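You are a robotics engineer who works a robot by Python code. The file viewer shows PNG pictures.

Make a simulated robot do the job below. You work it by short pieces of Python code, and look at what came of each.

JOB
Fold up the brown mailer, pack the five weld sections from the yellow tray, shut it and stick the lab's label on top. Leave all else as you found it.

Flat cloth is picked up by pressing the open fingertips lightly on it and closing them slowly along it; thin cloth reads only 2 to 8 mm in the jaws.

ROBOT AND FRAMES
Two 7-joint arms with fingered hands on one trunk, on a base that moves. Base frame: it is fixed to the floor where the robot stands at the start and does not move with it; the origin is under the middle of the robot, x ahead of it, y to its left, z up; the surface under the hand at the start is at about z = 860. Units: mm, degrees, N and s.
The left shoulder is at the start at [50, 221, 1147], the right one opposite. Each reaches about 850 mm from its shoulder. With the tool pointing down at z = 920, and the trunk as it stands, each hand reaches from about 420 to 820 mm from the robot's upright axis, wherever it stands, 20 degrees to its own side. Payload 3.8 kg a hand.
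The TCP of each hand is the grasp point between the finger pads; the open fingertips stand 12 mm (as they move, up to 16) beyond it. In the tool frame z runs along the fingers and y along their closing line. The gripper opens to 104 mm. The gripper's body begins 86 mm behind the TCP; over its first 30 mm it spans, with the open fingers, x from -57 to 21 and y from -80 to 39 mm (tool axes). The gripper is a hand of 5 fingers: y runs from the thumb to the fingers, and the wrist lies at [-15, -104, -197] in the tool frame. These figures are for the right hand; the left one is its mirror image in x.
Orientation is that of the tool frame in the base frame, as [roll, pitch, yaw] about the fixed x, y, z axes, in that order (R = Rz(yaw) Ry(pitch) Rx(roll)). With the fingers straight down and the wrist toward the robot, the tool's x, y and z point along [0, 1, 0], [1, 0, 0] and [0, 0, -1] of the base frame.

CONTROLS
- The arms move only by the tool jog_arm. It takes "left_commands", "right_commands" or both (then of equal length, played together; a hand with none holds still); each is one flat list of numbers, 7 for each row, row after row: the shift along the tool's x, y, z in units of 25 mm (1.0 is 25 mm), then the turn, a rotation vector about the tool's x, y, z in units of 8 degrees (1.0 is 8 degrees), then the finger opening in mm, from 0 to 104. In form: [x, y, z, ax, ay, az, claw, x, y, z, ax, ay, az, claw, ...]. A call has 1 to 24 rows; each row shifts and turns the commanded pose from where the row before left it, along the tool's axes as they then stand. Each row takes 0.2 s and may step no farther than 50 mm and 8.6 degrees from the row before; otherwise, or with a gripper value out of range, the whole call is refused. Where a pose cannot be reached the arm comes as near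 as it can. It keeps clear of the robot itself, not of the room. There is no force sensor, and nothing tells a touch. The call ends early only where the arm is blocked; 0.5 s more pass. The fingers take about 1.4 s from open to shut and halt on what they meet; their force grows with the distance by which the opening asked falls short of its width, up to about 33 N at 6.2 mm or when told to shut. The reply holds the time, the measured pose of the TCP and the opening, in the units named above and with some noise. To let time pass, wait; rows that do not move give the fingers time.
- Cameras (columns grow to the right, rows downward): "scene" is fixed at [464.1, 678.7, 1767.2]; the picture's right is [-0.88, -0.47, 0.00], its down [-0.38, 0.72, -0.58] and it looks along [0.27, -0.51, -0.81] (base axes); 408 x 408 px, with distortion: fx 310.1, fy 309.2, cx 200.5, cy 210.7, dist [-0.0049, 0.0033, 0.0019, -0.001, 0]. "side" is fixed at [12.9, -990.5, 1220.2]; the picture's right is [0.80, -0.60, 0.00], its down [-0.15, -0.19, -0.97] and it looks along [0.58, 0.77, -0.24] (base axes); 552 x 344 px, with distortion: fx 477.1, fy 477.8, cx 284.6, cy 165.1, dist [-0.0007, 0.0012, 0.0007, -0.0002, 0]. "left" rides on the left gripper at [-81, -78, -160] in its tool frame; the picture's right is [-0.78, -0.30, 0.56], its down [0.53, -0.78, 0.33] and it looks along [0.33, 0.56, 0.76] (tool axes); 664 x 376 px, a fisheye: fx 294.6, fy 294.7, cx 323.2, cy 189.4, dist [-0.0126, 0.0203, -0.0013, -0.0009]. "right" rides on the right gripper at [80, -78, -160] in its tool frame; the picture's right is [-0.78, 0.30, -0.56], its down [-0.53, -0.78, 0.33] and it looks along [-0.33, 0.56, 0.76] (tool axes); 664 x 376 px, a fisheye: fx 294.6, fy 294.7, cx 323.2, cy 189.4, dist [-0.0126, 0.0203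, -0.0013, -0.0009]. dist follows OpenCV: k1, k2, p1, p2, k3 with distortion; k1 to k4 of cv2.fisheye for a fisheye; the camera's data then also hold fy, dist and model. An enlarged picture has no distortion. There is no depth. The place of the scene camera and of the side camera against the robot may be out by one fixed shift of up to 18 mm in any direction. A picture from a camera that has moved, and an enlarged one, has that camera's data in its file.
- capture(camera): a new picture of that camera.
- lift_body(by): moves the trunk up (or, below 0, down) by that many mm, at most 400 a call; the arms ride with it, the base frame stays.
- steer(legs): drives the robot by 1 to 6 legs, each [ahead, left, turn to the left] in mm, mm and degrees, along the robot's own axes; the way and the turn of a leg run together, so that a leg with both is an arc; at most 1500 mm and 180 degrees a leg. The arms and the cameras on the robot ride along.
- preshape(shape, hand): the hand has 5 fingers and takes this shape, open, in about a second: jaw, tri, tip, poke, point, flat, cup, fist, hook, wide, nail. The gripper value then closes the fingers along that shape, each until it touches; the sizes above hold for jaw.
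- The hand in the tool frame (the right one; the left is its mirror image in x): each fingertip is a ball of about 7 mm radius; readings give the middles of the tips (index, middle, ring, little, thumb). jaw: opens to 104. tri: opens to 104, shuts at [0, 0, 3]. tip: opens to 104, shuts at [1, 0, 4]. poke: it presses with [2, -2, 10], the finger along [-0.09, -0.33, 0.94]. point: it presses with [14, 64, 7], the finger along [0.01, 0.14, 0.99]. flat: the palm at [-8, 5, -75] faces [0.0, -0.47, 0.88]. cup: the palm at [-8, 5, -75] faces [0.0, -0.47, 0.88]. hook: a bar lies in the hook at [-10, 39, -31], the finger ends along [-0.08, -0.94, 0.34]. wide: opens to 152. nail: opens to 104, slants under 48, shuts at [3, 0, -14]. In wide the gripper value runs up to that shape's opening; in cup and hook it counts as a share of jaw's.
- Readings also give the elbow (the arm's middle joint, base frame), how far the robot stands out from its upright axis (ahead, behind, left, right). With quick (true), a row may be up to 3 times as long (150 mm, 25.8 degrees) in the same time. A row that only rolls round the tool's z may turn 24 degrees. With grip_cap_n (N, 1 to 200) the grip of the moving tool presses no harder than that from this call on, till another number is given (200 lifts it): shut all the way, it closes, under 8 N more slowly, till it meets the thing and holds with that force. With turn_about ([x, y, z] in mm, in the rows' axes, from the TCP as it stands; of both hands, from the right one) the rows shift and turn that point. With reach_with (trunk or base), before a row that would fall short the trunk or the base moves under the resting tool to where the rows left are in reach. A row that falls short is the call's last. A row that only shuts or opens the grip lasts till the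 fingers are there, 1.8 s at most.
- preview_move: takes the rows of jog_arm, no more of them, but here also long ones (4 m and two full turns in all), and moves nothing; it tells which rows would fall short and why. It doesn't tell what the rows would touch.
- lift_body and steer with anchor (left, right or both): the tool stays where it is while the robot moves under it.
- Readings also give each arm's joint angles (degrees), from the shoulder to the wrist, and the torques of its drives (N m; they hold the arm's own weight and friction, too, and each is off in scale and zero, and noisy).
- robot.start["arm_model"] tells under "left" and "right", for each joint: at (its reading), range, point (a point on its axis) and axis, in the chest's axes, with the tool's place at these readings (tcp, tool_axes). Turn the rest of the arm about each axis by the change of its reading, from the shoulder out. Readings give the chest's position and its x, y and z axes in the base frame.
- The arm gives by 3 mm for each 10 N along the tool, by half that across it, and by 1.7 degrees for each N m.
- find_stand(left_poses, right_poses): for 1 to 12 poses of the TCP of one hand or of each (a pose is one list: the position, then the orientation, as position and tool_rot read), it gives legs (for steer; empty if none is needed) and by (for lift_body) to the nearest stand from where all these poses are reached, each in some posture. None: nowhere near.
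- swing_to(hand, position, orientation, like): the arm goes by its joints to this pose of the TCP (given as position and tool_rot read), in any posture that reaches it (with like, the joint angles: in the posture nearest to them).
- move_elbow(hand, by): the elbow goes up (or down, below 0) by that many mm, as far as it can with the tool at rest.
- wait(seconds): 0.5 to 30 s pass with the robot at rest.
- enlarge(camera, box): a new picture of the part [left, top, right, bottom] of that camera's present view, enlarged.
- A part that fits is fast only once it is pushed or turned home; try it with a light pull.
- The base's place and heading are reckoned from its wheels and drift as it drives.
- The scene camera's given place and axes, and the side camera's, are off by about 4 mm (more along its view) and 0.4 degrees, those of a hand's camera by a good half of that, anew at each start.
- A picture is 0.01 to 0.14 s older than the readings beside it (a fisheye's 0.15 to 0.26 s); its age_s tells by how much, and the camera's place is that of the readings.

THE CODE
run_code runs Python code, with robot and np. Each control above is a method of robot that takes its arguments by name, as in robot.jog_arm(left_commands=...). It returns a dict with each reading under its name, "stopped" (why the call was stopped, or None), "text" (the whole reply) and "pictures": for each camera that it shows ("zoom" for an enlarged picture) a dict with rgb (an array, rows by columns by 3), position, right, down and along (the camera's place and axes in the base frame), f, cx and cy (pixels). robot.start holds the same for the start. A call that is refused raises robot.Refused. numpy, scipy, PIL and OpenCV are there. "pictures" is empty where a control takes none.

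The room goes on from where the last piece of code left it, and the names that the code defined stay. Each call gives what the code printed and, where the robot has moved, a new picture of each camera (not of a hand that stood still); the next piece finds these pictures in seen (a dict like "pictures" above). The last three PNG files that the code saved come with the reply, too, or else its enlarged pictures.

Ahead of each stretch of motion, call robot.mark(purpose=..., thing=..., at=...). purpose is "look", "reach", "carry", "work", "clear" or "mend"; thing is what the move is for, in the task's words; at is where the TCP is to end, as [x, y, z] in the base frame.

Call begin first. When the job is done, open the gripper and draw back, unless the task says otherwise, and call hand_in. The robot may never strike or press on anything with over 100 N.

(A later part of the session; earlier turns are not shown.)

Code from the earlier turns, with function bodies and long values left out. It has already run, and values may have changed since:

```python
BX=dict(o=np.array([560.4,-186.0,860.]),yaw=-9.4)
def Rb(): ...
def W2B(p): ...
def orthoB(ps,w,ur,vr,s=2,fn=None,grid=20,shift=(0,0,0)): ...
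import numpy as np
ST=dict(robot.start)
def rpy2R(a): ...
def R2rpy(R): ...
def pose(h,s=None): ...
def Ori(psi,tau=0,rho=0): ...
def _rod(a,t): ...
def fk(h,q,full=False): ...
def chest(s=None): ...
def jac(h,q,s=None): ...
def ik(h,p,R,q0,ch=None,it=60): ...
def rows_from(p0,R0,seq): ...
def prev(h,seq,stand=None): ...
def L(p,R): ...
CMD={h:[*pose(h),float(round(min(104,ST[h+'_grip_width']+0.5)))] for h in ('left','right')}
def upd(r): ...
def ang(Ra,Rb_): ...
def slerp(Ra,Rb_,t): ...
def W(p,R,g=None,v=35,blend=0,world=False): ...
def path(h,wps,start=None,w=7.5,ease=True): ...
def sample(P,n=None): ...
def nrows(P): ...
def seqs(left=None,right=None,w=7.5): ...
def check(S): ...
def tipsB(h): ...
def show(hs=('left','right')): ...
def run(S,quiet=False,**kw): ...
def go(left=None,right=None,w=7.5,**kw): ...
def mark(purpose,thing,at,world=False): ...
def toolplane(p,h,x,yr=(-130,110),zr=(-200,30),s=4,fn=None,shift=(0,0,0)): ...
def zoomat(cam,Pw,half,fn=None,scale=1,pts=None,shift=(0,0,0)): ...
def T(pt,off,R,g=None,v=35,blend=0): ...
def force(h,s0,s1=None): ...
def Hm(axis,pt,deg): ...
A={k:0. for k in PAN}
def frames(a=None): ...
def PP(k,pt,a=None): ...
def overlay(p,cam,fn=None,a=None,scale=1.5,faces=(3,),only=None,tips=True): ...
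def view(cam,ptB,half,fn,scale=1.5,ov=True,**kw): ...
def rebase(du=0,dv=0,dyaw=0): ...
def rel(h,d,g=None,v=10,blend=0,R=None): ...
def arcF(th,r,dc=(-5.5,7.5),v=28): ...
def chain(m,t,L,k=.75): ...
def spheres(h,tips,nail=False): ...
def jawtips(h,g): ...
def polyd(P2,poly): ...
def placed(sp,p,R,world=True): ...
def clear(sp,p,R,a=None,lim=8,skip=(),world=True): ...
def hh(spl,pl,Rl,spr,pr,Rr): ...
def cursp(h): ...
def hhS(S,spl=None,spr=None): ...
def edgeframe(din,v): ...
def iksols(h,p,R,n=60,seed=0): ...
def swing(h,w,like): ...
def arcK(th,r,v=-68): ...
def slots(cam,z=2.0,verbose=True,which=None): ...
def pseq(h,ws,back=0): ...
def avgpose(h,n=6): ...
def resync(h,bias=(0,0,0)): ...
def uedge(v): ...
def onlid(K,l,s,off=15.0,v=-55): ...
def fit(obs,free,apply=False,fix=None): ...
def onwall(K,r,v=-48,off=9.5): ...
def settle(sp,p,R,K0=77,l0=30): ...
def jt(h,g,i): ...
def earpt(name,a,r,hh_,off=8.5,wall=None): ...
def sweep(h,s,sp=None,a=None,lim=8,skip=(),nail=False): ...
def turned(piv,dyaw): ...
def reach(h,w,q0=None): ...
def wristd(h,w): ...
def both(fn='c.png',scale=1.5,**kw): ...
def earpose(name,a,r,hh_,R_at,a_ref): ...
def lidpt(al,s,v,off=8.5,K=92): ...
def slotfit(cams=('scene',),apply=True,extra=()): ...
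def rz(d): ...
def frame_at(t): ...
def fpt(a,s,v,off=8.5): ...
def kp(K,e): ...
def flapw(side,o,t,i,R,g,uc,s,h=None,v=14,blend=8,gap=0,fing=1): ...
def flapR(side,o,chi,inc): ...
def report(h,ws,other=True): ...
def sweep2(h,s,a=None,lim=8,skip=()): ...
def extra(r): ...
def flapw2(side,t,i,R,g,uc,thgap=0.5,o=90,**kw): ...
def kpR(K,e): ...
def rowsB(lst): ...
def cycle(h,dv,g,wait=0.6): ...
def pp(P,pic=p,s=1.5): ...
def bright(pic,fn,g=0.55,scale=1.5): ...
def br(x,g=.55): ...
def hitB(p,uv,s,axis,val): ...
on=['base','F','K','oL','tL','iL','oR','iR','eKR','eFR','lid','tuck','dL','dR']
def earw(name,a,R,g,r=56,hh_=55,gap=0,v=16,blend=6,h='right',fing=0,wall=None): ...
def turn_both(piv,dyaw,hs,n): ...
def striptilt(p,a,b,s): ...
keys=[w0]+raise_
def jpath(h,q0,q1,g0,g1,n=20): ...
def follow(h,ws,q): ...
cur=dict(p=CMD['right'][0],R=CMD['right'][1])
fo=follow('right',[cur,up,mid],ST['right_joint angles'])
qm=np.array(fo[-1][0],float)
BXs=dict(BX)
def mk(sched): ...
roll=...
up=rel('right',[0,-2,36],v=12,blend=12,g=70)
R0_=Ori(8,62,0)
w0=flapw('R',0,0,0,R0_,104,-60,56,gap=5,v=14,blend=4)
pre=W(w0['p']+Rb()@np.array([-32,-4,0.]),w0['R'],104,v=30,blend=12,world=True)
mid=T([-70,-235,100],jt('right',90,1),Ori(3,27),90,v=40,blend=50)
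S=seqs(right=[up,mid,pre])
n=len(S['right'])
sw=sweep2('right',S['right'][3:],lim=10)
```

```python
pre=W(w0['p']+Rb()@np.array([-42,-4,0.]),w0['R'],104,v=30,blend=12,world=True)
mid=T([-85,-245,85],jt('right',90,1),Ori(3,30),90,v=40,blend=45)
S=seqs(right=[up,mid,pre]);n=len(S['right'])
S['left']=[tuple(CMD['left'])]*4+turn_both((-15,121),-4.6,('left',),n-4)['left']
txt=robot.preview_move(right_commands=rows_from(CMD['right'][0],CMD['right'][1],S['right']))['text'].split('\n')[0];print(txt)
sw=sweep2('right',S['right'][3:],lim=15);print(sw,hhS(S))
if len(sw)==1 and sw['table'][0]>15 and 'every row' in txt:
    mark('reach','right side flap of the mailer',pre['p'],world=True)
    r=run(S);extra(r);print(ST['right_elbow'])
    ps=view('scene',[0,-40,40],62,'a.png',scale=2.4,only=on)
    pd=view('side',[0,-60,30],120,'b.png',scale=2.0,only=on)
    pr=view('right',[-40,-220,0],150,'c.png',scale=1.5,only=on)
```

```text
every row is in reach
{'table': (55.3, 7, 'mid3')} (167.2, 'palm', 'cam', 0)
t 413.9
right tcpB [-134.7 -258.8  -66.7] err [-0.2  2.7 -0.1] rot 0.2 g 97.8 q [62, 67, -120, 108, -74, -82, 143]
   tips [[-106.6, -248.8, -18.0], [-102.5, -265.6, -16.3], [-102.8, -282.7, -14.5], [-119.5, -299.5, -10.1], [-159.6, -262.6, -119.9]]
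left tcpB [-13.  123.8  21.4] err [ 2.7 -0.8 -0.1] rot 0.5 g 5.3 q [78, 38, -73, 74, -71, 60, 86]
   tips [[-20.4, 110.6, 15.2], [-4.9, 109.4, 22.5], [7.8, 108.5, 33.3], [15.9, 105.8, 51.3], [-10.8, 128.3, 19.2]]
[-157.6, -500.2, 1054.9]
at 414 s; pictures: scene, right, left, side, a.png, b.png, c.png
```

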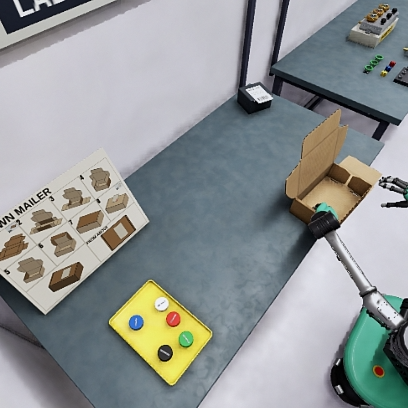

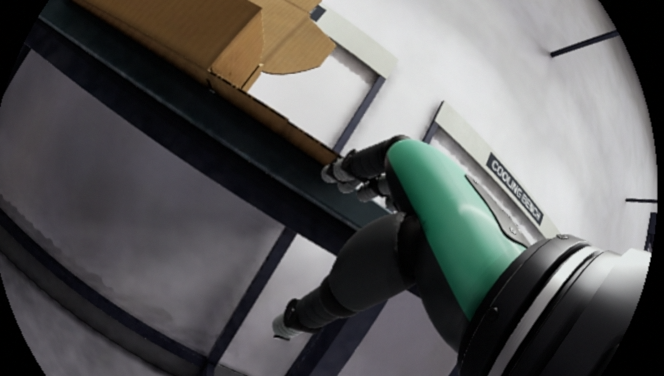

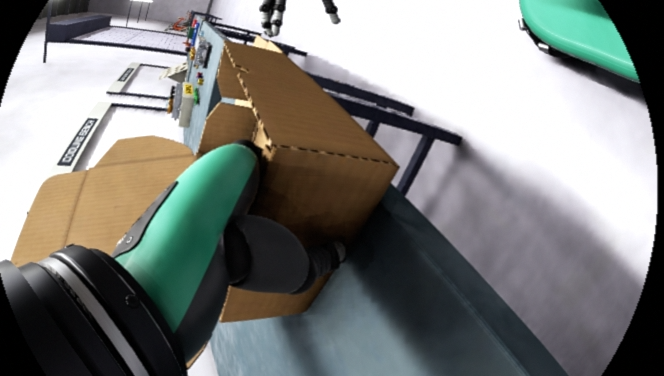

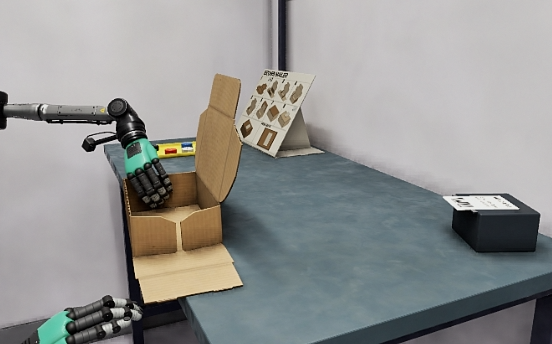

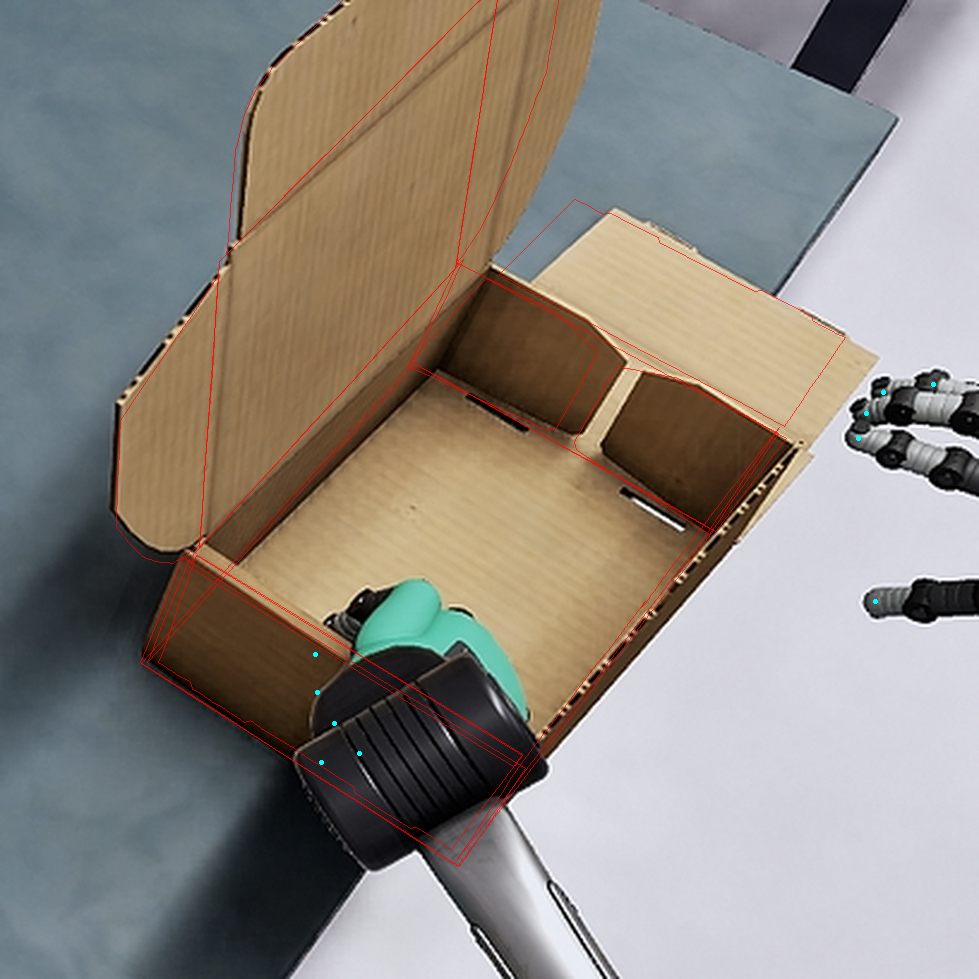

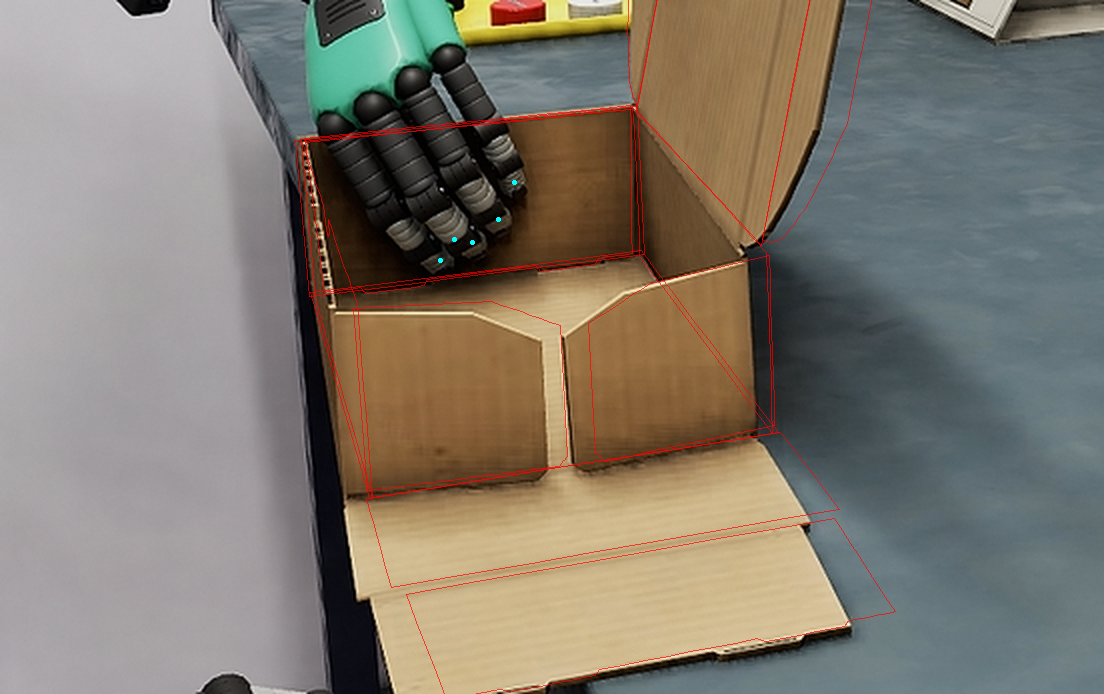

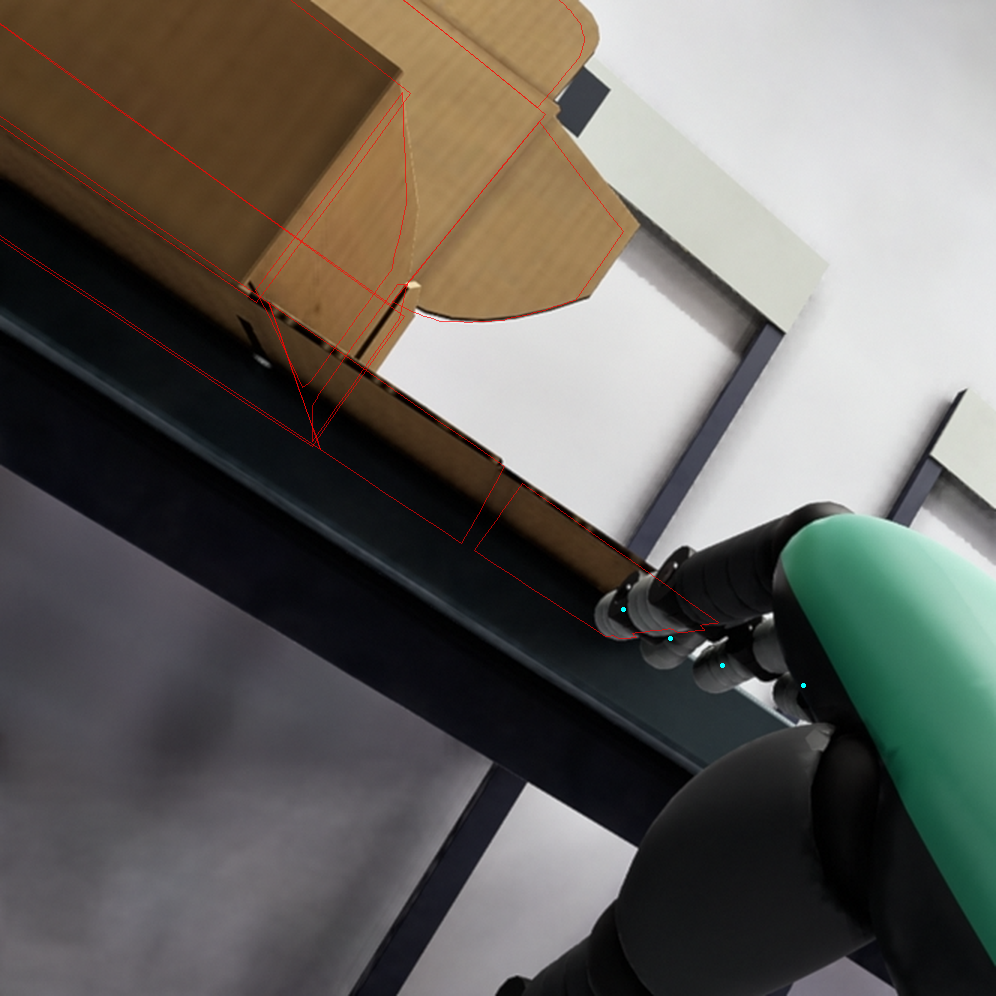

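```python
obs=[(pd,'side',(810,523),2.0,'base',(80.5,-201.2,3)),(pd,'side',(358,600),2.0,'base',(-80.5,-201.2,3)),(pd,'side',(851,626),2.0,'base',(73.7,-284.6,3)),(pd,'side',(345,499),2.0,'base',(-80.5,-123.8,3)),(pd,'side',(757,438),2.0,'base',(80.5,-123.8,3)),
(ps,'scene',(528,430),2.4,'base',(26,-116.9,3)),(ps,'scene',(466,394),2.4,'base',(58,-116.9,3)),(ps,'scene',(621,491),2.4,'base',(-26,-116.9,3)),(ps,'scene',(685,529),2.4,'base',(-58,-116.9,3)),(ps,'scene',(141,662),2.4,'base',(80.5,125.3,1)),(ps,'scene',(614,209),2.4,'base',(73.7,-284.6,3)),(ps,'scene',(879,358),2.4,'base',(-73.7,-284.6,3)),
(pr,'right',(497,462),1.5,'base',(-80.5,-201.2,1.5))]
o=fit(obs,['du','dv','dyaw','roll','dz'])
o=fit(obs,['du','dv','dyaw'],apply=True)
obs2=[(pd,'side',(744,262),2.0,'K',(154.5,-122,0)),(ps,'scene',(491,266),2.4,'K',(156.7,-120.5,1.5)),
(pd,'side',(564,337),2.0,'eKR',(139.5,-195,1.5)),(ps,'scene',(627,361),2.4,'eKR',(139.5,-195,1.5)),
(ps,'scene',(643,372),2.4,'eFR',(-139.5,-195,1.5)),(pd,'side',(542,341),2.0,'eFR',(-139.5,-195,0)),(pd,'side',(334,313),2.0,'F',(-155,-120.5,1.5)),(ps,'scene',(797,443),2.4,'F',(-157,-120.5,1.5)),
(ps,'scene',(229,250),2.4,'lid',(311,112.5,1.5)),(pr,'right',(557,108),1.5,'lid',(311,-112.5,1.5))]
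o=fit(obs2,['eKR','eFR','F','K','lid'],apply=True)
print([round(uedge(v)) for v in(124,0,-124,-200,-265)]);show()
overlay(ps,'scene','a.png',scale=2.4,only=on)
w0=flapw('R',0,0,0,Ori(10,62,0),104,-54,56,gap=5,v=14,blend=4)
rsA=mk([(10,0,18,60,0,-54,104,1),(25,1,34,54,0,-46,104,1),(45,2,56,44,0,-34,104,1),(68,3,75,34,0,-20,100,1),(90,4,88,24,0,-8,88,1)])
report('right',[w0]+rsA)
S=seqs(right=[w0]+rsA);print(len(S['right']));print(robot.preview_move(right_commands=rows_from(CMD['right'][0],CMD['right'][1],S['right'][:24]))['text'].split('\n')[0])
```

```text
{'du': -4.3, 'dv': -2.1, 'dyaw': -2.5, 'roll': -0.1, 'dz': -0.9} res px [-1, -1, -6, -6, 1, 3, -6, 4, 4, 5, -4, 2, 0, 4, 0, -1, -3, -2, 0, -3, -5, 1, -3, -2, 5, -4]
{'du': -4.4, 'dv': -2.0, 'dyaw': -2.5} res px [-1, -2, -6, -7, 1, 2, -6, 2, 4, 3, -4, 1, 1, 3, 0, -2, -2, -3, 1, -4, -5, 0, -3, -2, 6, -5]
{'o': array([ 374.27757874, -133.09073674,  860.        ]), 'yaw': np.float64(-16.724229142911778)}
{'eKR': 81.2, 'eFR': 81.9, 'F': 91.6, 'K': 92.0, 'lid': -15.2} res px [5, 3, -1, -1, -2, 3, -1, 0, -2, -2, -2, 1, -2, -2, 0, -4, 1, 3, 2, 3]
[-53, -42, -31, -24, -18]
left tcpB [-14.  125.4  21.4] err [ 2.7 -0.7 -0.1] rot 0.5 g 5.3 q [78, 38, -73, 74, -71, 60, 86]
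   tips [[-20.8, 111.8, 15.2], [-5.4, 111.2, 22.5], [7.3, 110.9, 33.3], [15.6, 108.6, 51.3], [-12.1, 129.9, 19.2]]
right tcpB [-118.9 -262.2  -66.7] err [-0.3  2.6 -0.1] rot 0.2 g 97.8 q [62, 67, -120, 108, -74, -82, 143]
   tips [[-91.3, -251.0, -18.0], [-86.6, -267.6, -16.3], [-86.1, -284.7, -14.5], [-102.0, -302.2, -10.1], [-143.7, -267.1, -119.9]]
[0, 0, 0] [ -87. -259.  -67.] {'iR:ring2': 5.0, 'iR:ring3': 5.0} table 99 wd 426 334.8
[10, 0, 0] [ -89. -264.  -36.] {'iR:idx2': 0.6, 'iR:idx3': -0.0, 'iR:mid2': 1.5, 'iR:mid3': 1.5, 'iR:ring2': 3.1, 'iR:ring3': 3.1} table 99 wd 405 331.2
[25, 1, 1] [ -84. -269.    4.] {'iR:idx2': 0.1, 'iR:idx3': 0.0} table 99 wd 402 324.1
[45, 2, 2] [ -68. -263.   55.] {'iR:idx3': -0.0} table 90 wd 439 305.1
[68, 3, 3] [ -43. -227.  102.] {'iR:idx3': -0.0, 'iR:mid3': 3.9} table 99 wd 490 265.3
[90, 4, 4] [ -21. -172.  125.] {'iR:idx3': -0.1, 'iR:mid3': -0.0, 'iR:ring3': 1.9} table 95 wd 531 212.3
16
right hand would fall short: row 7, 8, 9, 10, 11, 12, 13, 14, 15, 16 (row 7: joint 3, 7 at its end (1 is at the shoulder); short by 8.0 mm and 3.0 degrees; another posture of the arm reaches the last pose; with reach_with the robot looks for a place from which the rows are in reach)
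at 414 s; pictures: scene, side, a.png
```

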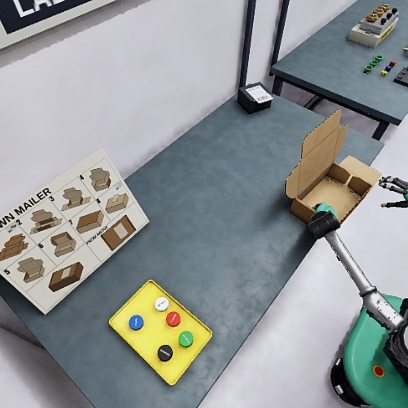

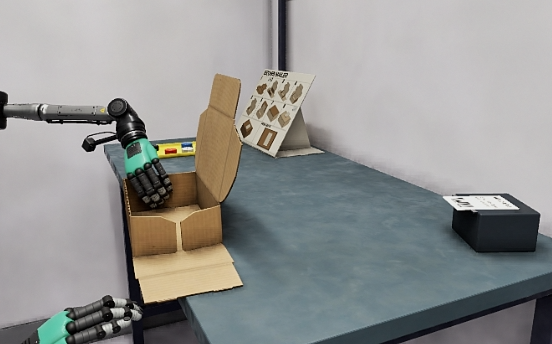

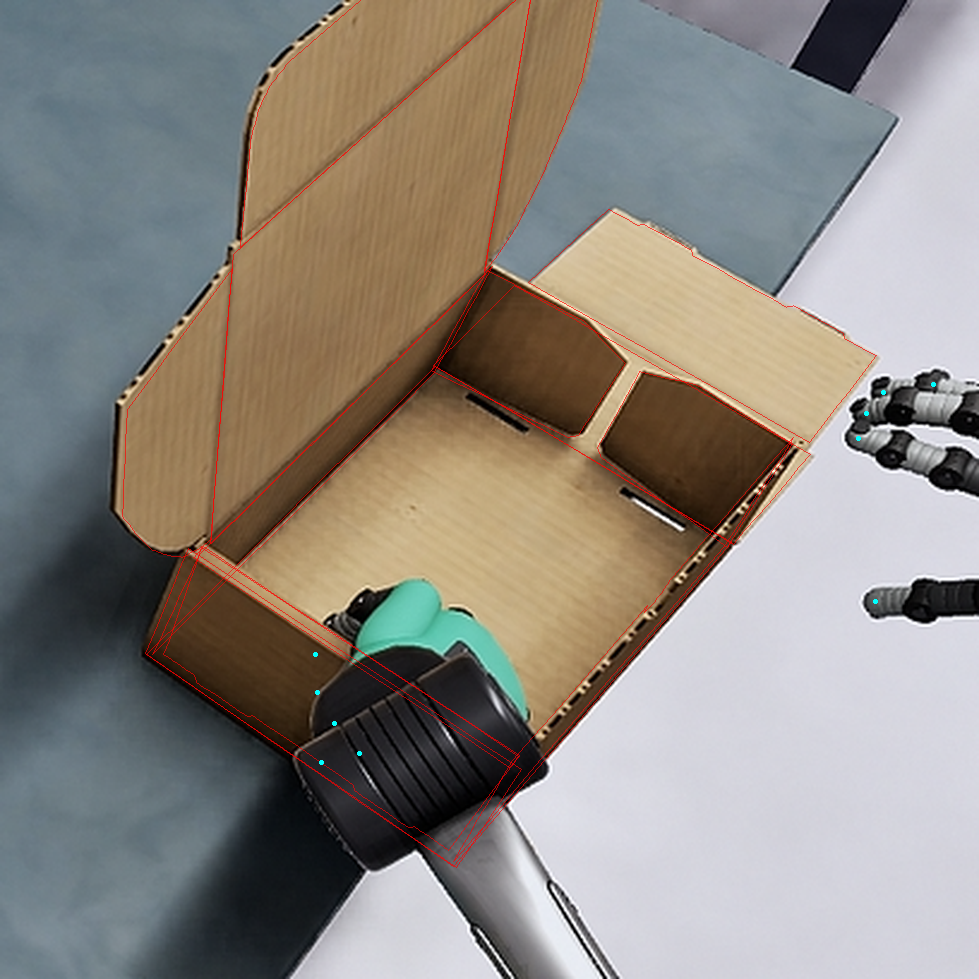

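```python
def pv(h,s):
    return robot.preview_move(**{h+'_commands':rows_from(CMD[h][0],CMD[h][1],s)})['text'].split('\n')[0][:170]
def fol(h,s,q=None):
    q=np.array(ST[h+'_joint angles'] if q is None else q,float);out=[]
    for p,R,g in s:
        q,e=ik(h,p,R,q);out.append(q.round().astype(int).tolist()+[round(e)])
    return out
w0=flapw('R',0,0,0,Ori(2,62,0),104,-54,56,gap=5,v=14,blend=4)
cands={
'C':[(10,0,0,-26,-54),(25,1,0,-22,-52),(45,2,5,-18,-48),(68,3,35,-8,-35),(84,4,62,8,-20),(90,4,78,22,-10)],
'D':[(10,0,0,-26,-54),(25,1,0,-26,-54),(45,2,10,-24,-52),(68,3,50,-14,-40),(84,4,75,4,-22),(90,4,82,22,-10)],
'E':[(10,0,-3,-26,-54),(25,1,-5,-24,-54),(45,2,0,-20,-52),(68,3,20,-16,-45),(86,4,60,-4,-25),(90,4,80,18,-10)],
}
RS={}
for k,c in cands.items():
    rs=[flapw('R',o,t,t,flapR('R',o,chi,inc),104 if o<60 else 96,uc,56,v=24,blend=10) for o,t,chi,inc,uc in c];RS[k]=rs
    S=seqs(right=[w0]+rs);print(k,len(S['right']),pv('right',S['right'][:24]))
    f=fol('right',S['right']);print(f[3::2])
```

```text
C 21 every row is in reach
[[64, 63, -116, 110, -63, -85, 127, 0], [69, 68, -118, 114, -67, -82, 113, 0], [76, 75, -119, 120, -70, -71, 101, 0], [83, 84, -117, 126, -70, -51, 92, 0], [91, 90, -112, 127, -65, -25, 89, 0], [117, 89, -125, 125, 29, -3, 0, 0], [134, 80, -136, 115, 132, -17, -90, 0], [129, 68, -129, 101, 148, -35, -95, 0], [120, 59, -123, 86, 162, -50, -98, 0]]
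D 21 every row is in reach
[[65, 64, -116, 110, -63, -85, 127, 0], [70, 70, -117, 118, -63, -80, 110, 0], [77, 79, -118, 126, -63, -65, 96, 0], [85, 88, -115, 131, -57, -43, 84, 0], [91, 93, -107, 131, -31, -18, 63, 0], [82, 91, -85, 126, 72, -15, -34, 0], [87, 82, -81, 115, 106, -35, -62, 0], [90, 70, -78, 99, 119, -53, -68, 0], [87, 60, -76, 82, 133, -63, -77, 0]]
E 23 every row is in reach
[[64, 62, -116, 109, -62, -88, 126, 0], [68, 65, -116, 115, -63, -87, 109, 0], [73, 71, -118, 120, -66, -79, 96, 0], [81, 79, -118, 127, -65, -63, 84, 0], [89, 87, -114, 133, -52, -40, 68, 0], [97, 89, -108, 134, -12, -23, 33, 0], [108, 84, -107, 127, 57, -23, -23, 0], [114, 75, -105, 116, 94, -36, -50, 0], [111, 67, -102, 101, 120, -46, -67, 0], [104, 61, -98, 86, 140, -56, -80, 0]]
at 414 s; pictures: scene, side
```

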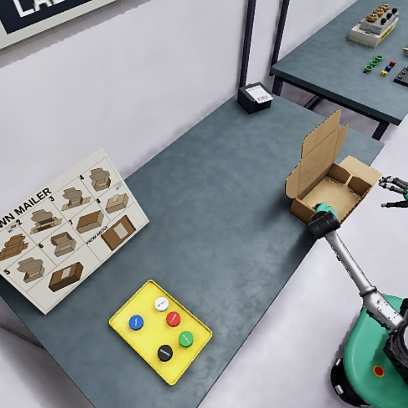

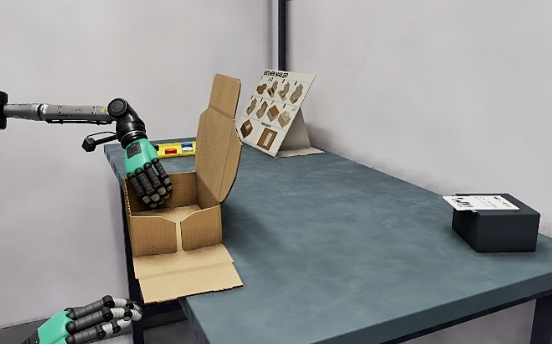

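```python
rs=RS['E'];report('right',[w0]+rs)
w30=flapw('R',32,1,1,flapR('R',32,-4,-23),104,-53,56,v=16,blend=0)
w0['v']=16
S=seqs(right=[w0,{**rs[0],'v':12},{**rs[1],'v':16},w30]);print(pv('right',S['right']),sweep2('right',S['right'][:4],lim=6))
wl=rel('left',[-1,0,-10],v=5)
mark('work','mailer',wl['p'],world=True)
r=go(left=[wl],grip_cap_n=5);extra(r)
mark('work','right side flap of the mailer',w30['p'],world=True)
r=run(S);extra(r);show(['left'])
A.update(oR=32,tR=1,iR=1)
ps=view('scene',[0,-40,40],62,'a.png',scale=2.4,only=on)
pd=view('side',[0,-100,50],120,'b.png',scale=2.0,only=on)
pr=view('right',[-40,-170,40],150,'c.png',scale=1.5,only=on)
```

```text
[0, 0, 0] [ -86. -254.  -67.] {'iR:ring2': 4.9, 'iR:ring3': 4.9} table 99 wd 420 334.0
[10, 0, 0] [ -83. -261.  -39.] {'iR:idx2': 1.9, 'iR:idx3': 1.9, 'iR:mid2': 1.2, 'iR:mid3': 1.2, 'iR:ring2': 1.5, 'iR:ring3': -0.0, 'iR:lit3': 4.1} table 99 wd 404 325.9
[25, 1, 1] [ -81. -265.   -0.] {'iR:idx2': 0.8, 'iR:idx3': 0.8, 'iR:mid2': 0.8, 'iR:mid3': 0.8, 'iR:ring2': 2.1, 'iR:ring3': 0.0, 'iR:lit3': 4.2} table 99 wd 381 317.8
[45, 2, 2] [ -76. -258.   51.] {'iR:idx2': 0.5, 'iR:idx3': -0.0, 'iR:mid2': 1.0, 'iR:mid3': 1.0, 'iR:ring2': 1.5, 'iR:ring3': 0.4} table 99 wd 345 297.2
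[68, 3, 3] [ -67. -230.  107.] {'iR:idx2': 0.0, 'iR:idx3': 0.0, 'iR:mid2': 1.5, 'iR:mid3': 1.7} table 99 wd 296 263.6
[86, 4, 4] [ -38. -189.  140.] {'iR:idx2': 2.3, 'iR:idx3': -0.0, 'iR:mid2': 3.3, 'iR:mid3': 1.1, 'iR:ring3': 1.5} table 99 wd 410 221.7
[90, 4, 4] [ -19. -177.  127.] {'iR:idx3': -0.0, 'iR:mid3': -0.0, 'iR:ring3': 1.3} table 99 wd 510 212.4
every row is in reach {'iR:ring3': (-4.0, 3), 'iR:idx2': (-8.0, 3), 'iR:idx3': (-8.0, 3), 'iR:mid2': (-7.6, 3), 'iR:mid3': (-7.7, 3), 'iR:ring2': (-1.3, 3), 'iR:lit3': (4.6, 2), 'table': (27.7, 3, 'idx3')}
t 415.2
left tcpB [-17.1 123.7  19.7] err [ 0.6 -2.3  8.2] rot 0.8 g 7.0 q [78, 38, -73, 74, -71, 60, 86]
   tips [[-24.0, 110.2, 14.8], [-8.4, 109.6, 20.9], [4.4, 109.4, 31.6], [12.7, 107.2, 49.6], [-13.3, 129.2, 18.2]]
t 417.5
right tcpB [ -80.7 -265.1   18.5] err [-1.8 -0.5  1.5] rot 0.1 g 98.0 q [71, 69, -117, 118, -65, -83, 99]
   tips [[-55.4, -234.5, 59.5], [-55.1, -248.2, 70.2], [-59.0, -261.5, 80.4], [-79.1, -271.0, 89.6], [-102.6, -293.9, -29.7]]
left tcpB [-16.4 126.3  18.9] err [1.3 0.3 7.4] rot 1.0 g 5.8 q [78, 38, -73, 74, -70, 60, 86]
   tips [[-23.5, 111.4, 13.8], [-7.8, 112.2, 20.2], [4.9, 111.9, 30.9], [13.2, 109.8, 49.0], [-12.4, 132.3, 16.8]]
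at 418 s; pictures: scene, right, side, a.png, b.png, c.png
```

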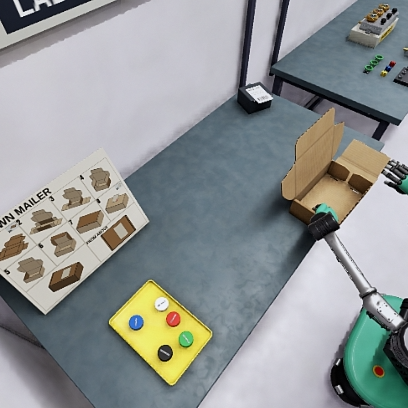

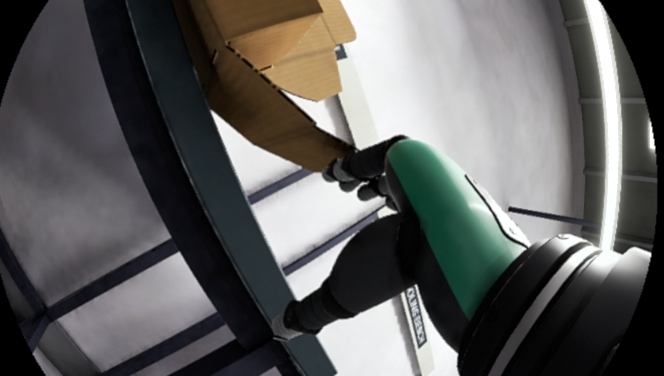

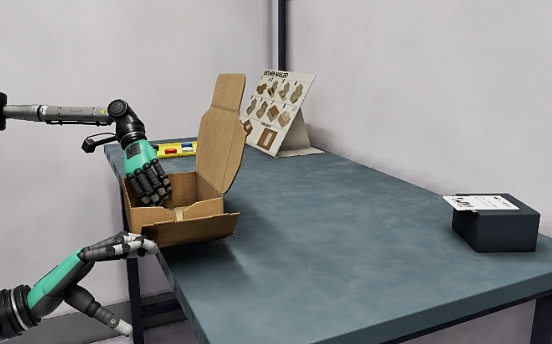

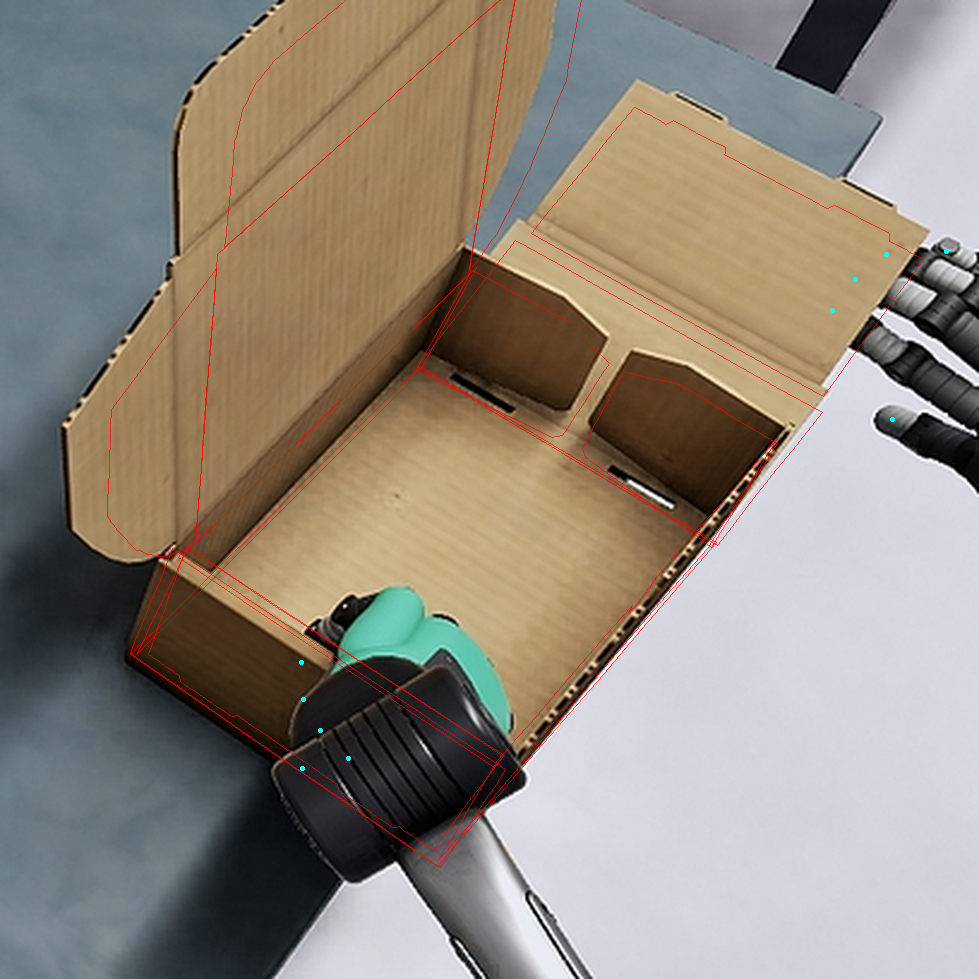

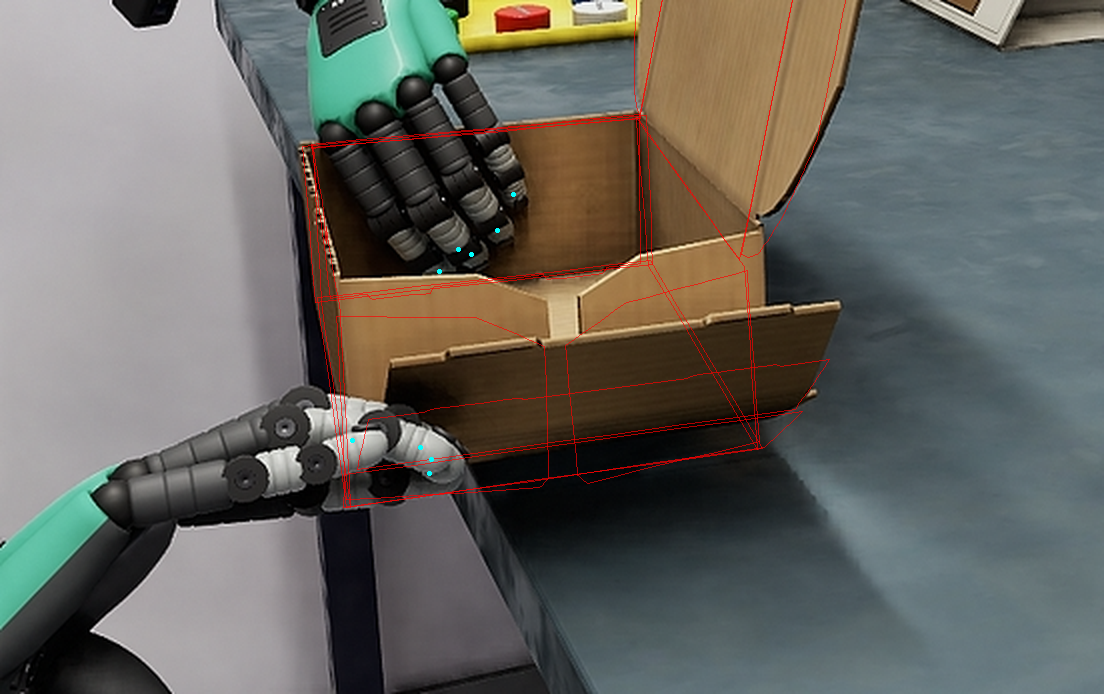

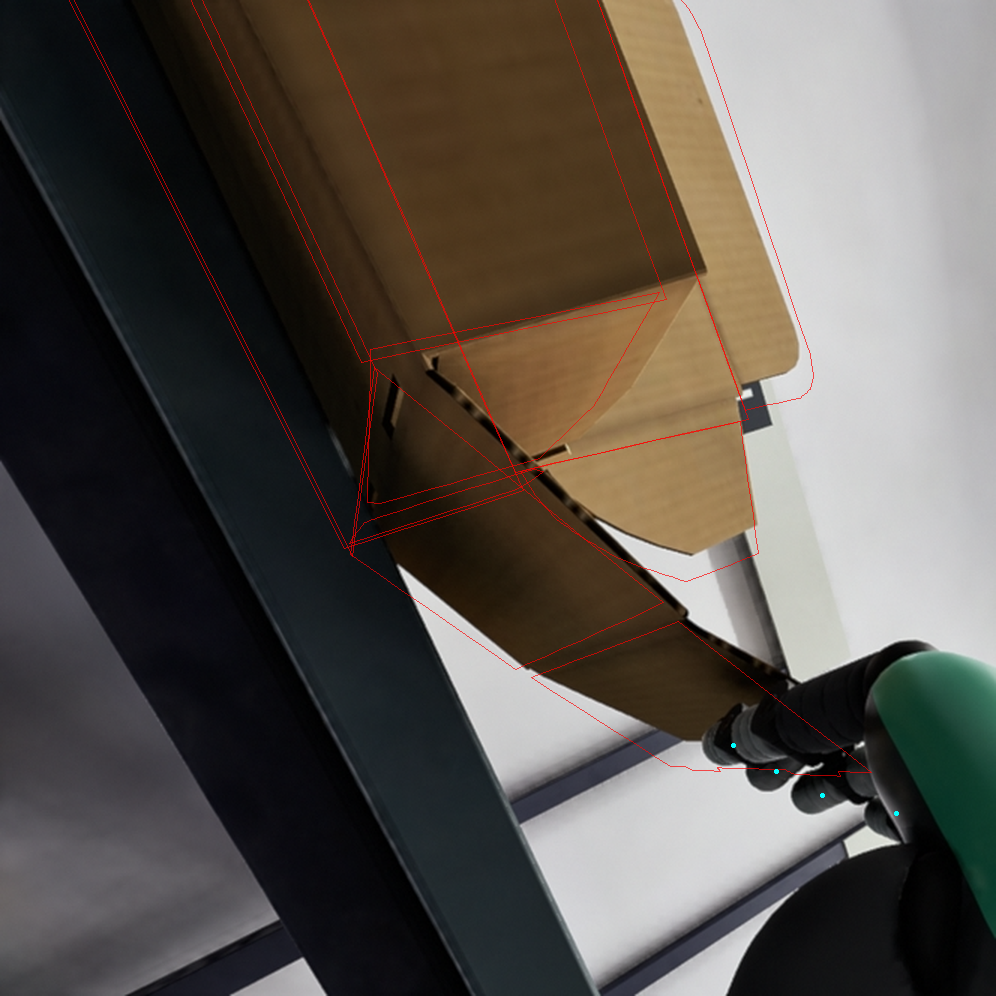

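```python
obs=[(ps,'scene',(514,410),2.4,'base',(26,-116.9,3)),(ps,'scene',(452,375),2.4,'base',(58,-116.9,3)),(ps,'scene',(610,468),2.4,'base',(-26,-116.9,3)),(ps,'scene',(675,507),2.4,'base',(-58,-116.9,3)),(ps,'scene',(124,659),2.4,'base',(80.5,125.3,1)),
(ps,'scene',(638,81),2.4,'iR',(73.7,-284.6,3)),(ps,'scene',(929,232),2.4,'iR',(-73.7,-284.6,3)),(ps,'scene',(519,220),2.4,'oR',(80.5,-201.2,3)),(ps,'scene',(828,388),2.4,'oR',(-80.5,-201.2,3)),
(pd,'side',(840,303),2.0,'iR',(73.7,-284.6,1.5)),(pd,'side',(390,360),2.0,'iR',(-73.7,-284.6,1.5)),(pd,'side',(816,394),2.0,'oR',(80.5,-201.2,1.5)),
(pr,'right',(428,370),1.5,'base',(-80.5,-123.8,1.5)),(pr,'right',(684,613),1.5,'oR',(-80.5,-201.2,1.5)),(pr,'right',(704,270),1.5,'F',(-157,-120.5,1.5)),
(pd,'side',(762,230),2.0,'K',(154.5,-122,0)),(ps,'scene',(463,246),2.4,'K',(156.7,-120.5,1.5)),
(pd,'side',(581,295),2.0,'eKR',(139.5,-195,1.5)),(ps,'scene',(608,337),2.4,'eKR',(139.5,-195,1.5)),
(ps,'scene',(632,351),2.4,'eFR',(-139.5,-195,1.5)),(pd,'side',(548,299),2.0,'eFR',(-139.5,-195,0)),(pd,'side',(342,278),2.0,'F',(-155,-120.5,1.5)),(ps,'scene',(790,427),2.4,'F',(-157,-120.5,1.5))]
A['tR']=10
o=fit(obs,['du','dv','dyaw','roll','dz','pitch','oR','iR','eKR','eFR','F','K'])
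```

```text
{'du': 2.3, 'dv': 0.1, 'dyaw': 0.8, 'roll': -3.8, 'dz': 5.6, 'pitch': 0.2, 'oR': 23.5, 'iR': 5.7, 'eKR': 82.1, 'eFR': 82.7, 'F': 89.8, 'K': 89.6} res px [-3, 0, 0, 0, -1, -1, -4, -3, -1, 3, -5, -2, -1, -2, -4, 1, -3, 3, 0, 0, -9, 2, 0, -1, 5, 0, 2, 0, -1, 1, 3, 1, 1, -2, -3, 1, -1, -1, -2, -1, -2, 2, -6, 1, -2, -3]
at 418 s; pictures: none, as the robot has not moved
```

```python
BX.update(turned((-15,121),0.6))
def fw(o,t,chi,inc,uc,g,s=56,**k): return flapw('R',o,t,t,flapR('R',o+2*t*0.0,chi,inc),g,uc,s,**{'v':22,'blend':10,**k})
ws=[flapw('R',42,8,8,flapR('R',50,0,-18),104,-50,52,v=18,blend=10),flapw('R',62,8,8,flapR('R',70,20,-12),96,-43,52,v=20,blend=0)]
report('right',ws)
S=seqs(right=ws);txt=pv('right',S['right']);print(txt)
if 'every' in txt:
    mark('work','right side flap of the mailer',ws[-1]['p'],world=True)
    r=run(S);extra(r);show(['left'])
    A.update(oR=62,tR=8,iR=8,F=89,K=89,eKR=87,eFR=87)
    ps=view('scene',[0,-40,40],62,'a.png',scale=2.4,only=on)
    pd=view('side',[0,-100,70],120,'b.png',scale=2.0,only=on)
    pr=view('right',[-40,-140,60],170,'c.png',scale=1.5,only=on)
```

```text
[42, 8, 8] [ -72. -258.   53.] {'iR:idx2': 1.2, 'iR:idx3': 0.0, 'iR:mid2': 2.9, 'iR:mid3': 2.7, 'iR:ring2': 4.2, 'iR:ring3': 2.9, 'iR:lit3': 4.9} table 99 wd 352 294.5
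[62, 8, 8] [ -61. -234.  102.] {'iR:idx2': -0.0, 'iR:idx3': -0.0, 'iR:mid2': 2.1, 'iR:mid3': 2.1, 'iR:ring3': 4.8} table 99 wd 315 266.5
every row is in reach
t 420.8
right tcpB [ -61.7 -232.6  100.2] err [-0.5  1.2 -1.4] rot 0.4 g 94.6 q [90, 89, -107, 130, -43, -22, 58]
   tips [[-49.3, -179.0, 108.7], [-43.9, -183.8, 123.6], [-41.4, -188.5, 139.4], [-53.2, -194.0, 160.2], [-70.3, -285.1, 84.6]]
left tcpB [-16.4 126.1  18.9] err [1.3 0.  7.4] rot 0.9 g 4.4 q [78, 38, -73, 74, -71, 60, 86]
   tips [[-23.3, 112.1, 13.1], [-7.9, 111.9, 20.1], [4.9, 111.5, 30.7], [13.2, 109.2, 48.7], [-13.3, 132.7, 15.9]]
at 421 s; pictures: scene, right, side, a.png, b.png, c.png
```

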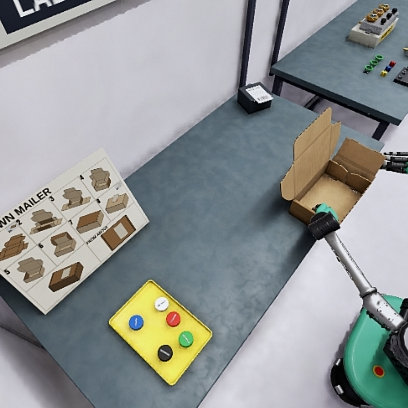

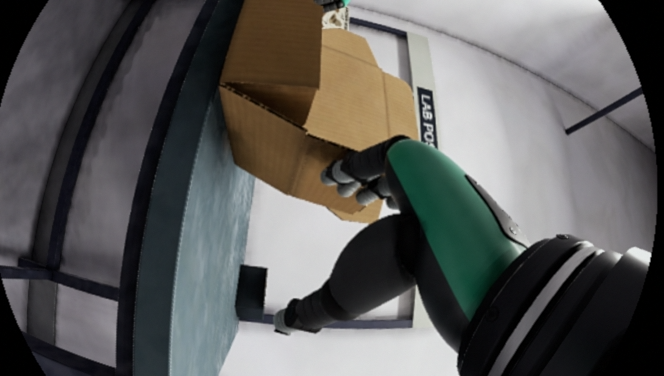

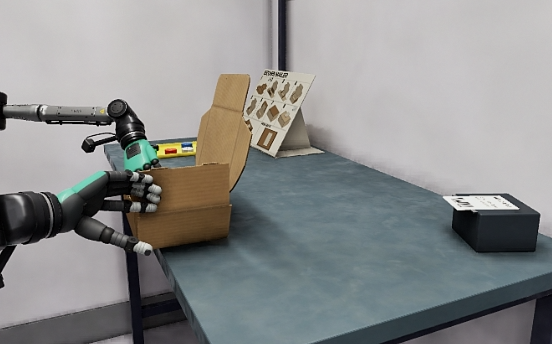

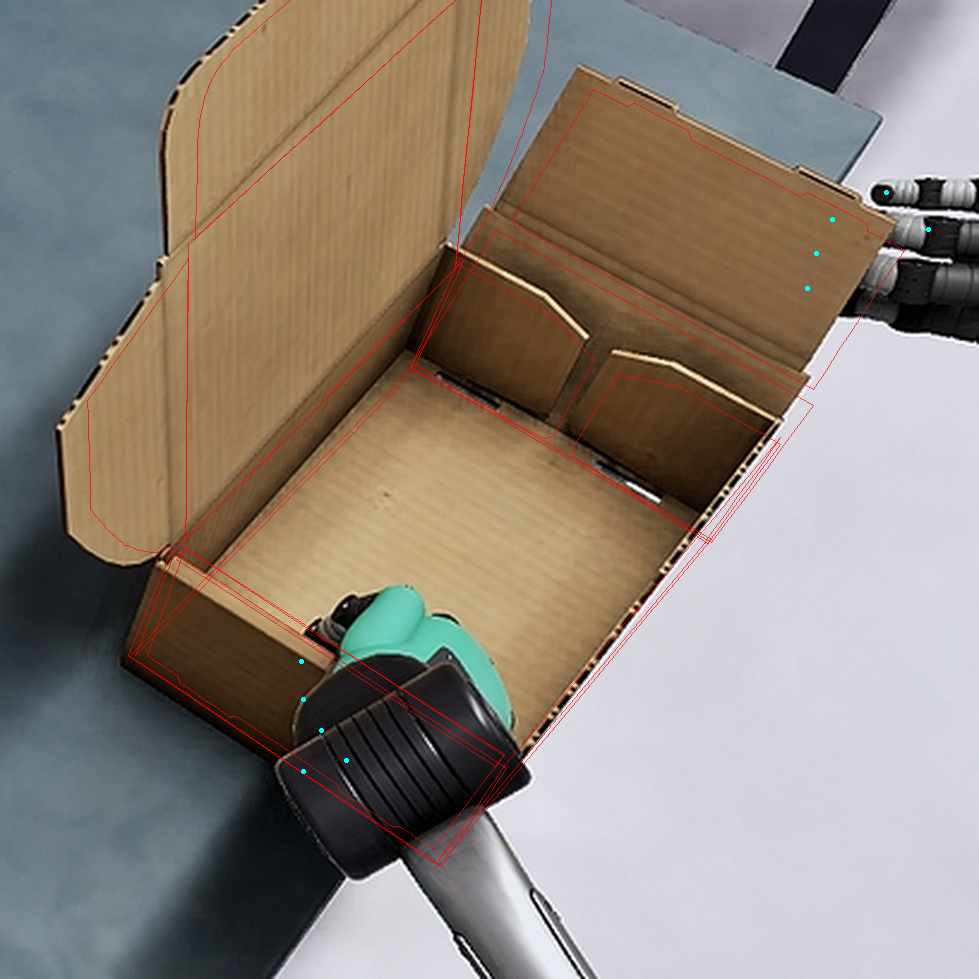

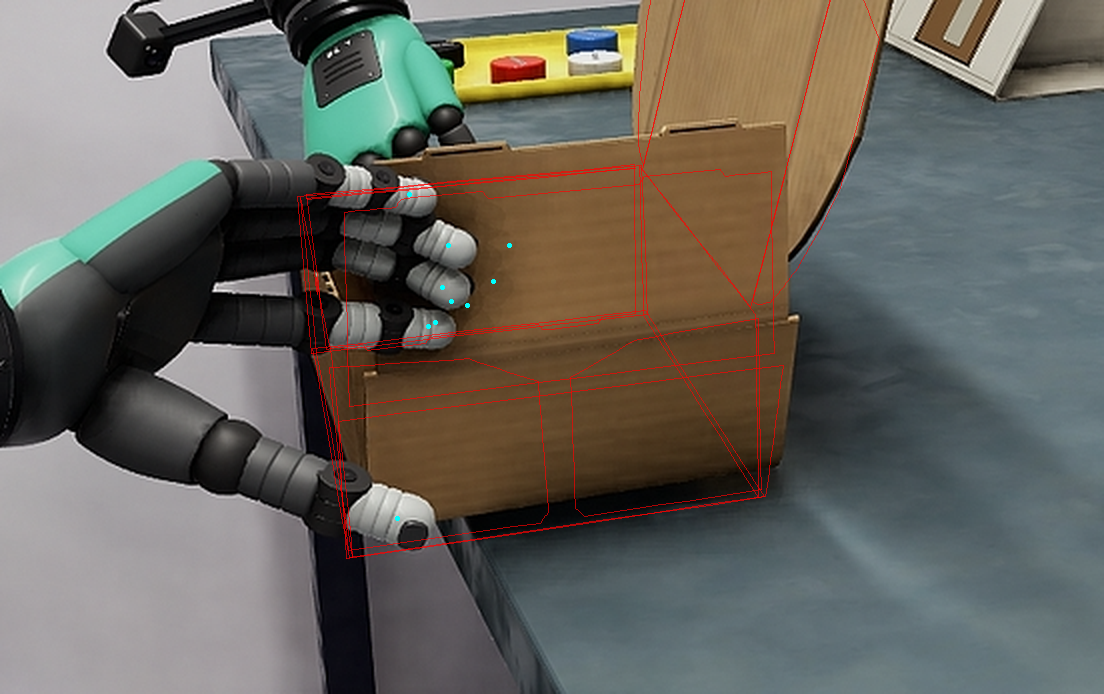

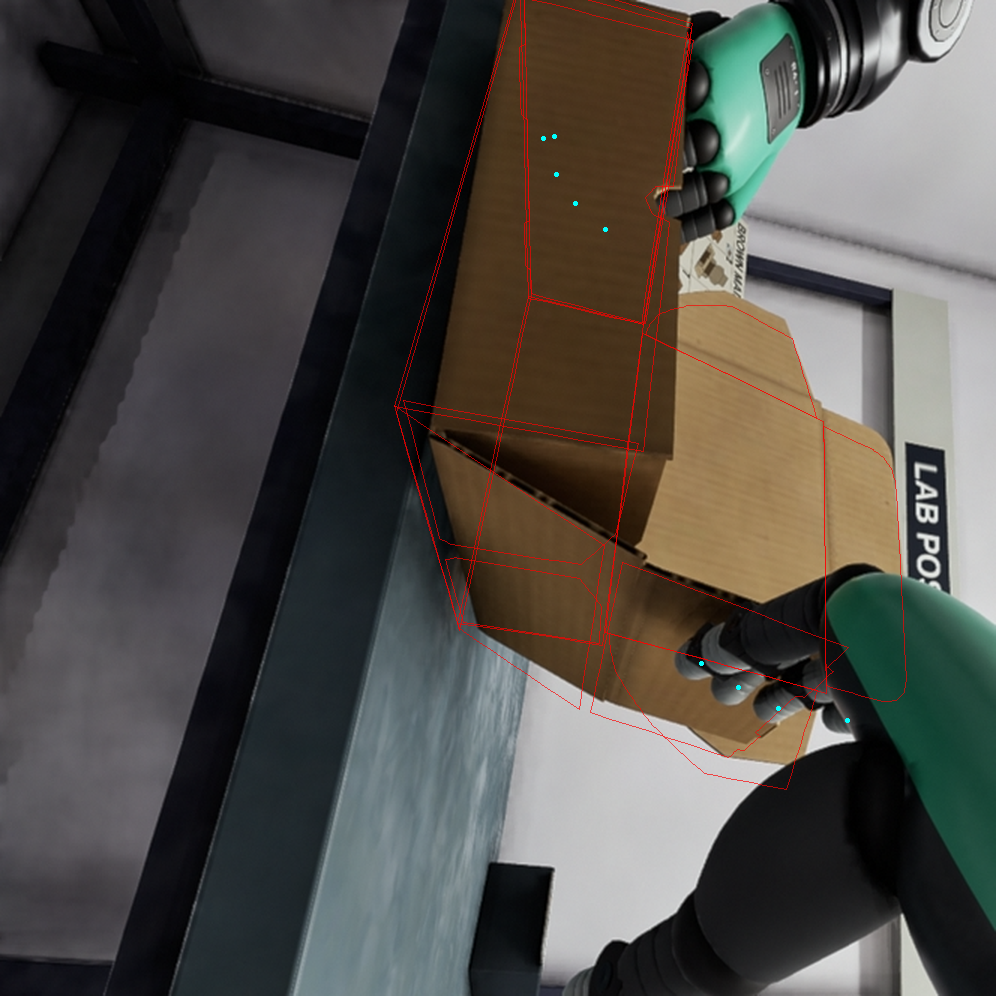

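```python
obs=[(ps,'scene',(500,406),2.4,'base',(26,-116.9,3)),(ps,'scene',(437,373),2.4,'base',(58,-116.9,3)),(ps,'scene',(597,464),2.4,'base',(-26,-116.9,3)),(ps,'scene',(661,500),2.4,'base',(-58,-116.9,3)),(ps,'scene',(120,663),2.4,'base',(80.5,125.3,1)),
(ps,'scene',(579,68),2.4,'iR',(73.7,-284.6,3)),(ps,'scene',(895,221),2.4,'iR',(-73.7,-284.6,3)),(ps,'scene',(485,206),2.4,'oR',(80.5,-201.2,3)),(ps,'scene',(809,376),2.4,'oR',(-80.5,-201.2,3)),
(pd,'side',(785,125),2.0,'iR',(73.7,-284.6,1.5)),(pd,'side',(798,317),2.0,'oR',(80.5,-201.2,1.5)),(pd,'side',(366,374),2.0,'oR',(-80.5,-201.2,1.5)),(pd,'side',(779,464),2.0,'oR',(80.5,-123.8,1.5)),
(pr,'right',(433,432),1.5,'base',(-80.5,-123.8,1.5)),(pr,'right',(643,557),1.5,'oR',(-80.5,-201.2,1.5)),(pr,'right',(672,458),1.5,'F',(-157,-120.5,1.5)),
(ps,'scene',(446,242),2.4,'K',(156.7,-120.5,1.5)),(ps,'scene',(586,337),2.4,'eKR',(139.5,-195,1.5)),
(ps,'scene',(613,352),2.4,'eFR',(-139.5,-195,1.5)),(ps,'scene',(780,420),2.4,'F',(-157,-120.5,1.5))]
o=fit(obs,['du','dv','dyaw','roll','dz','oR','iR','eKR','eFR','F','K'])
```

```text
{'du': 4.0, 'dv': 1.0, 'dyaw': 1.5, 'roll': -3.1, 'dz': 5.5, 'oR': 63.5, 'iR': 4.3, 'eKR': 87.1, 'eFR': 87.6, 'F': 88.1, 'K': 88.4} res px [-3, 2, 1, 2, -1, -1, -2, -1, -1, 1, -1, -2, 1, 2, -2, 3, -2, 4, 2, -1, 0, 4, -7, 4, 2, 2, 2, 4, 5, 1, 5, 1, 0, -1, 0, 0, 0, 0, 0, -1]
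at 421 s; pictures: none, as the robot has not moved
```

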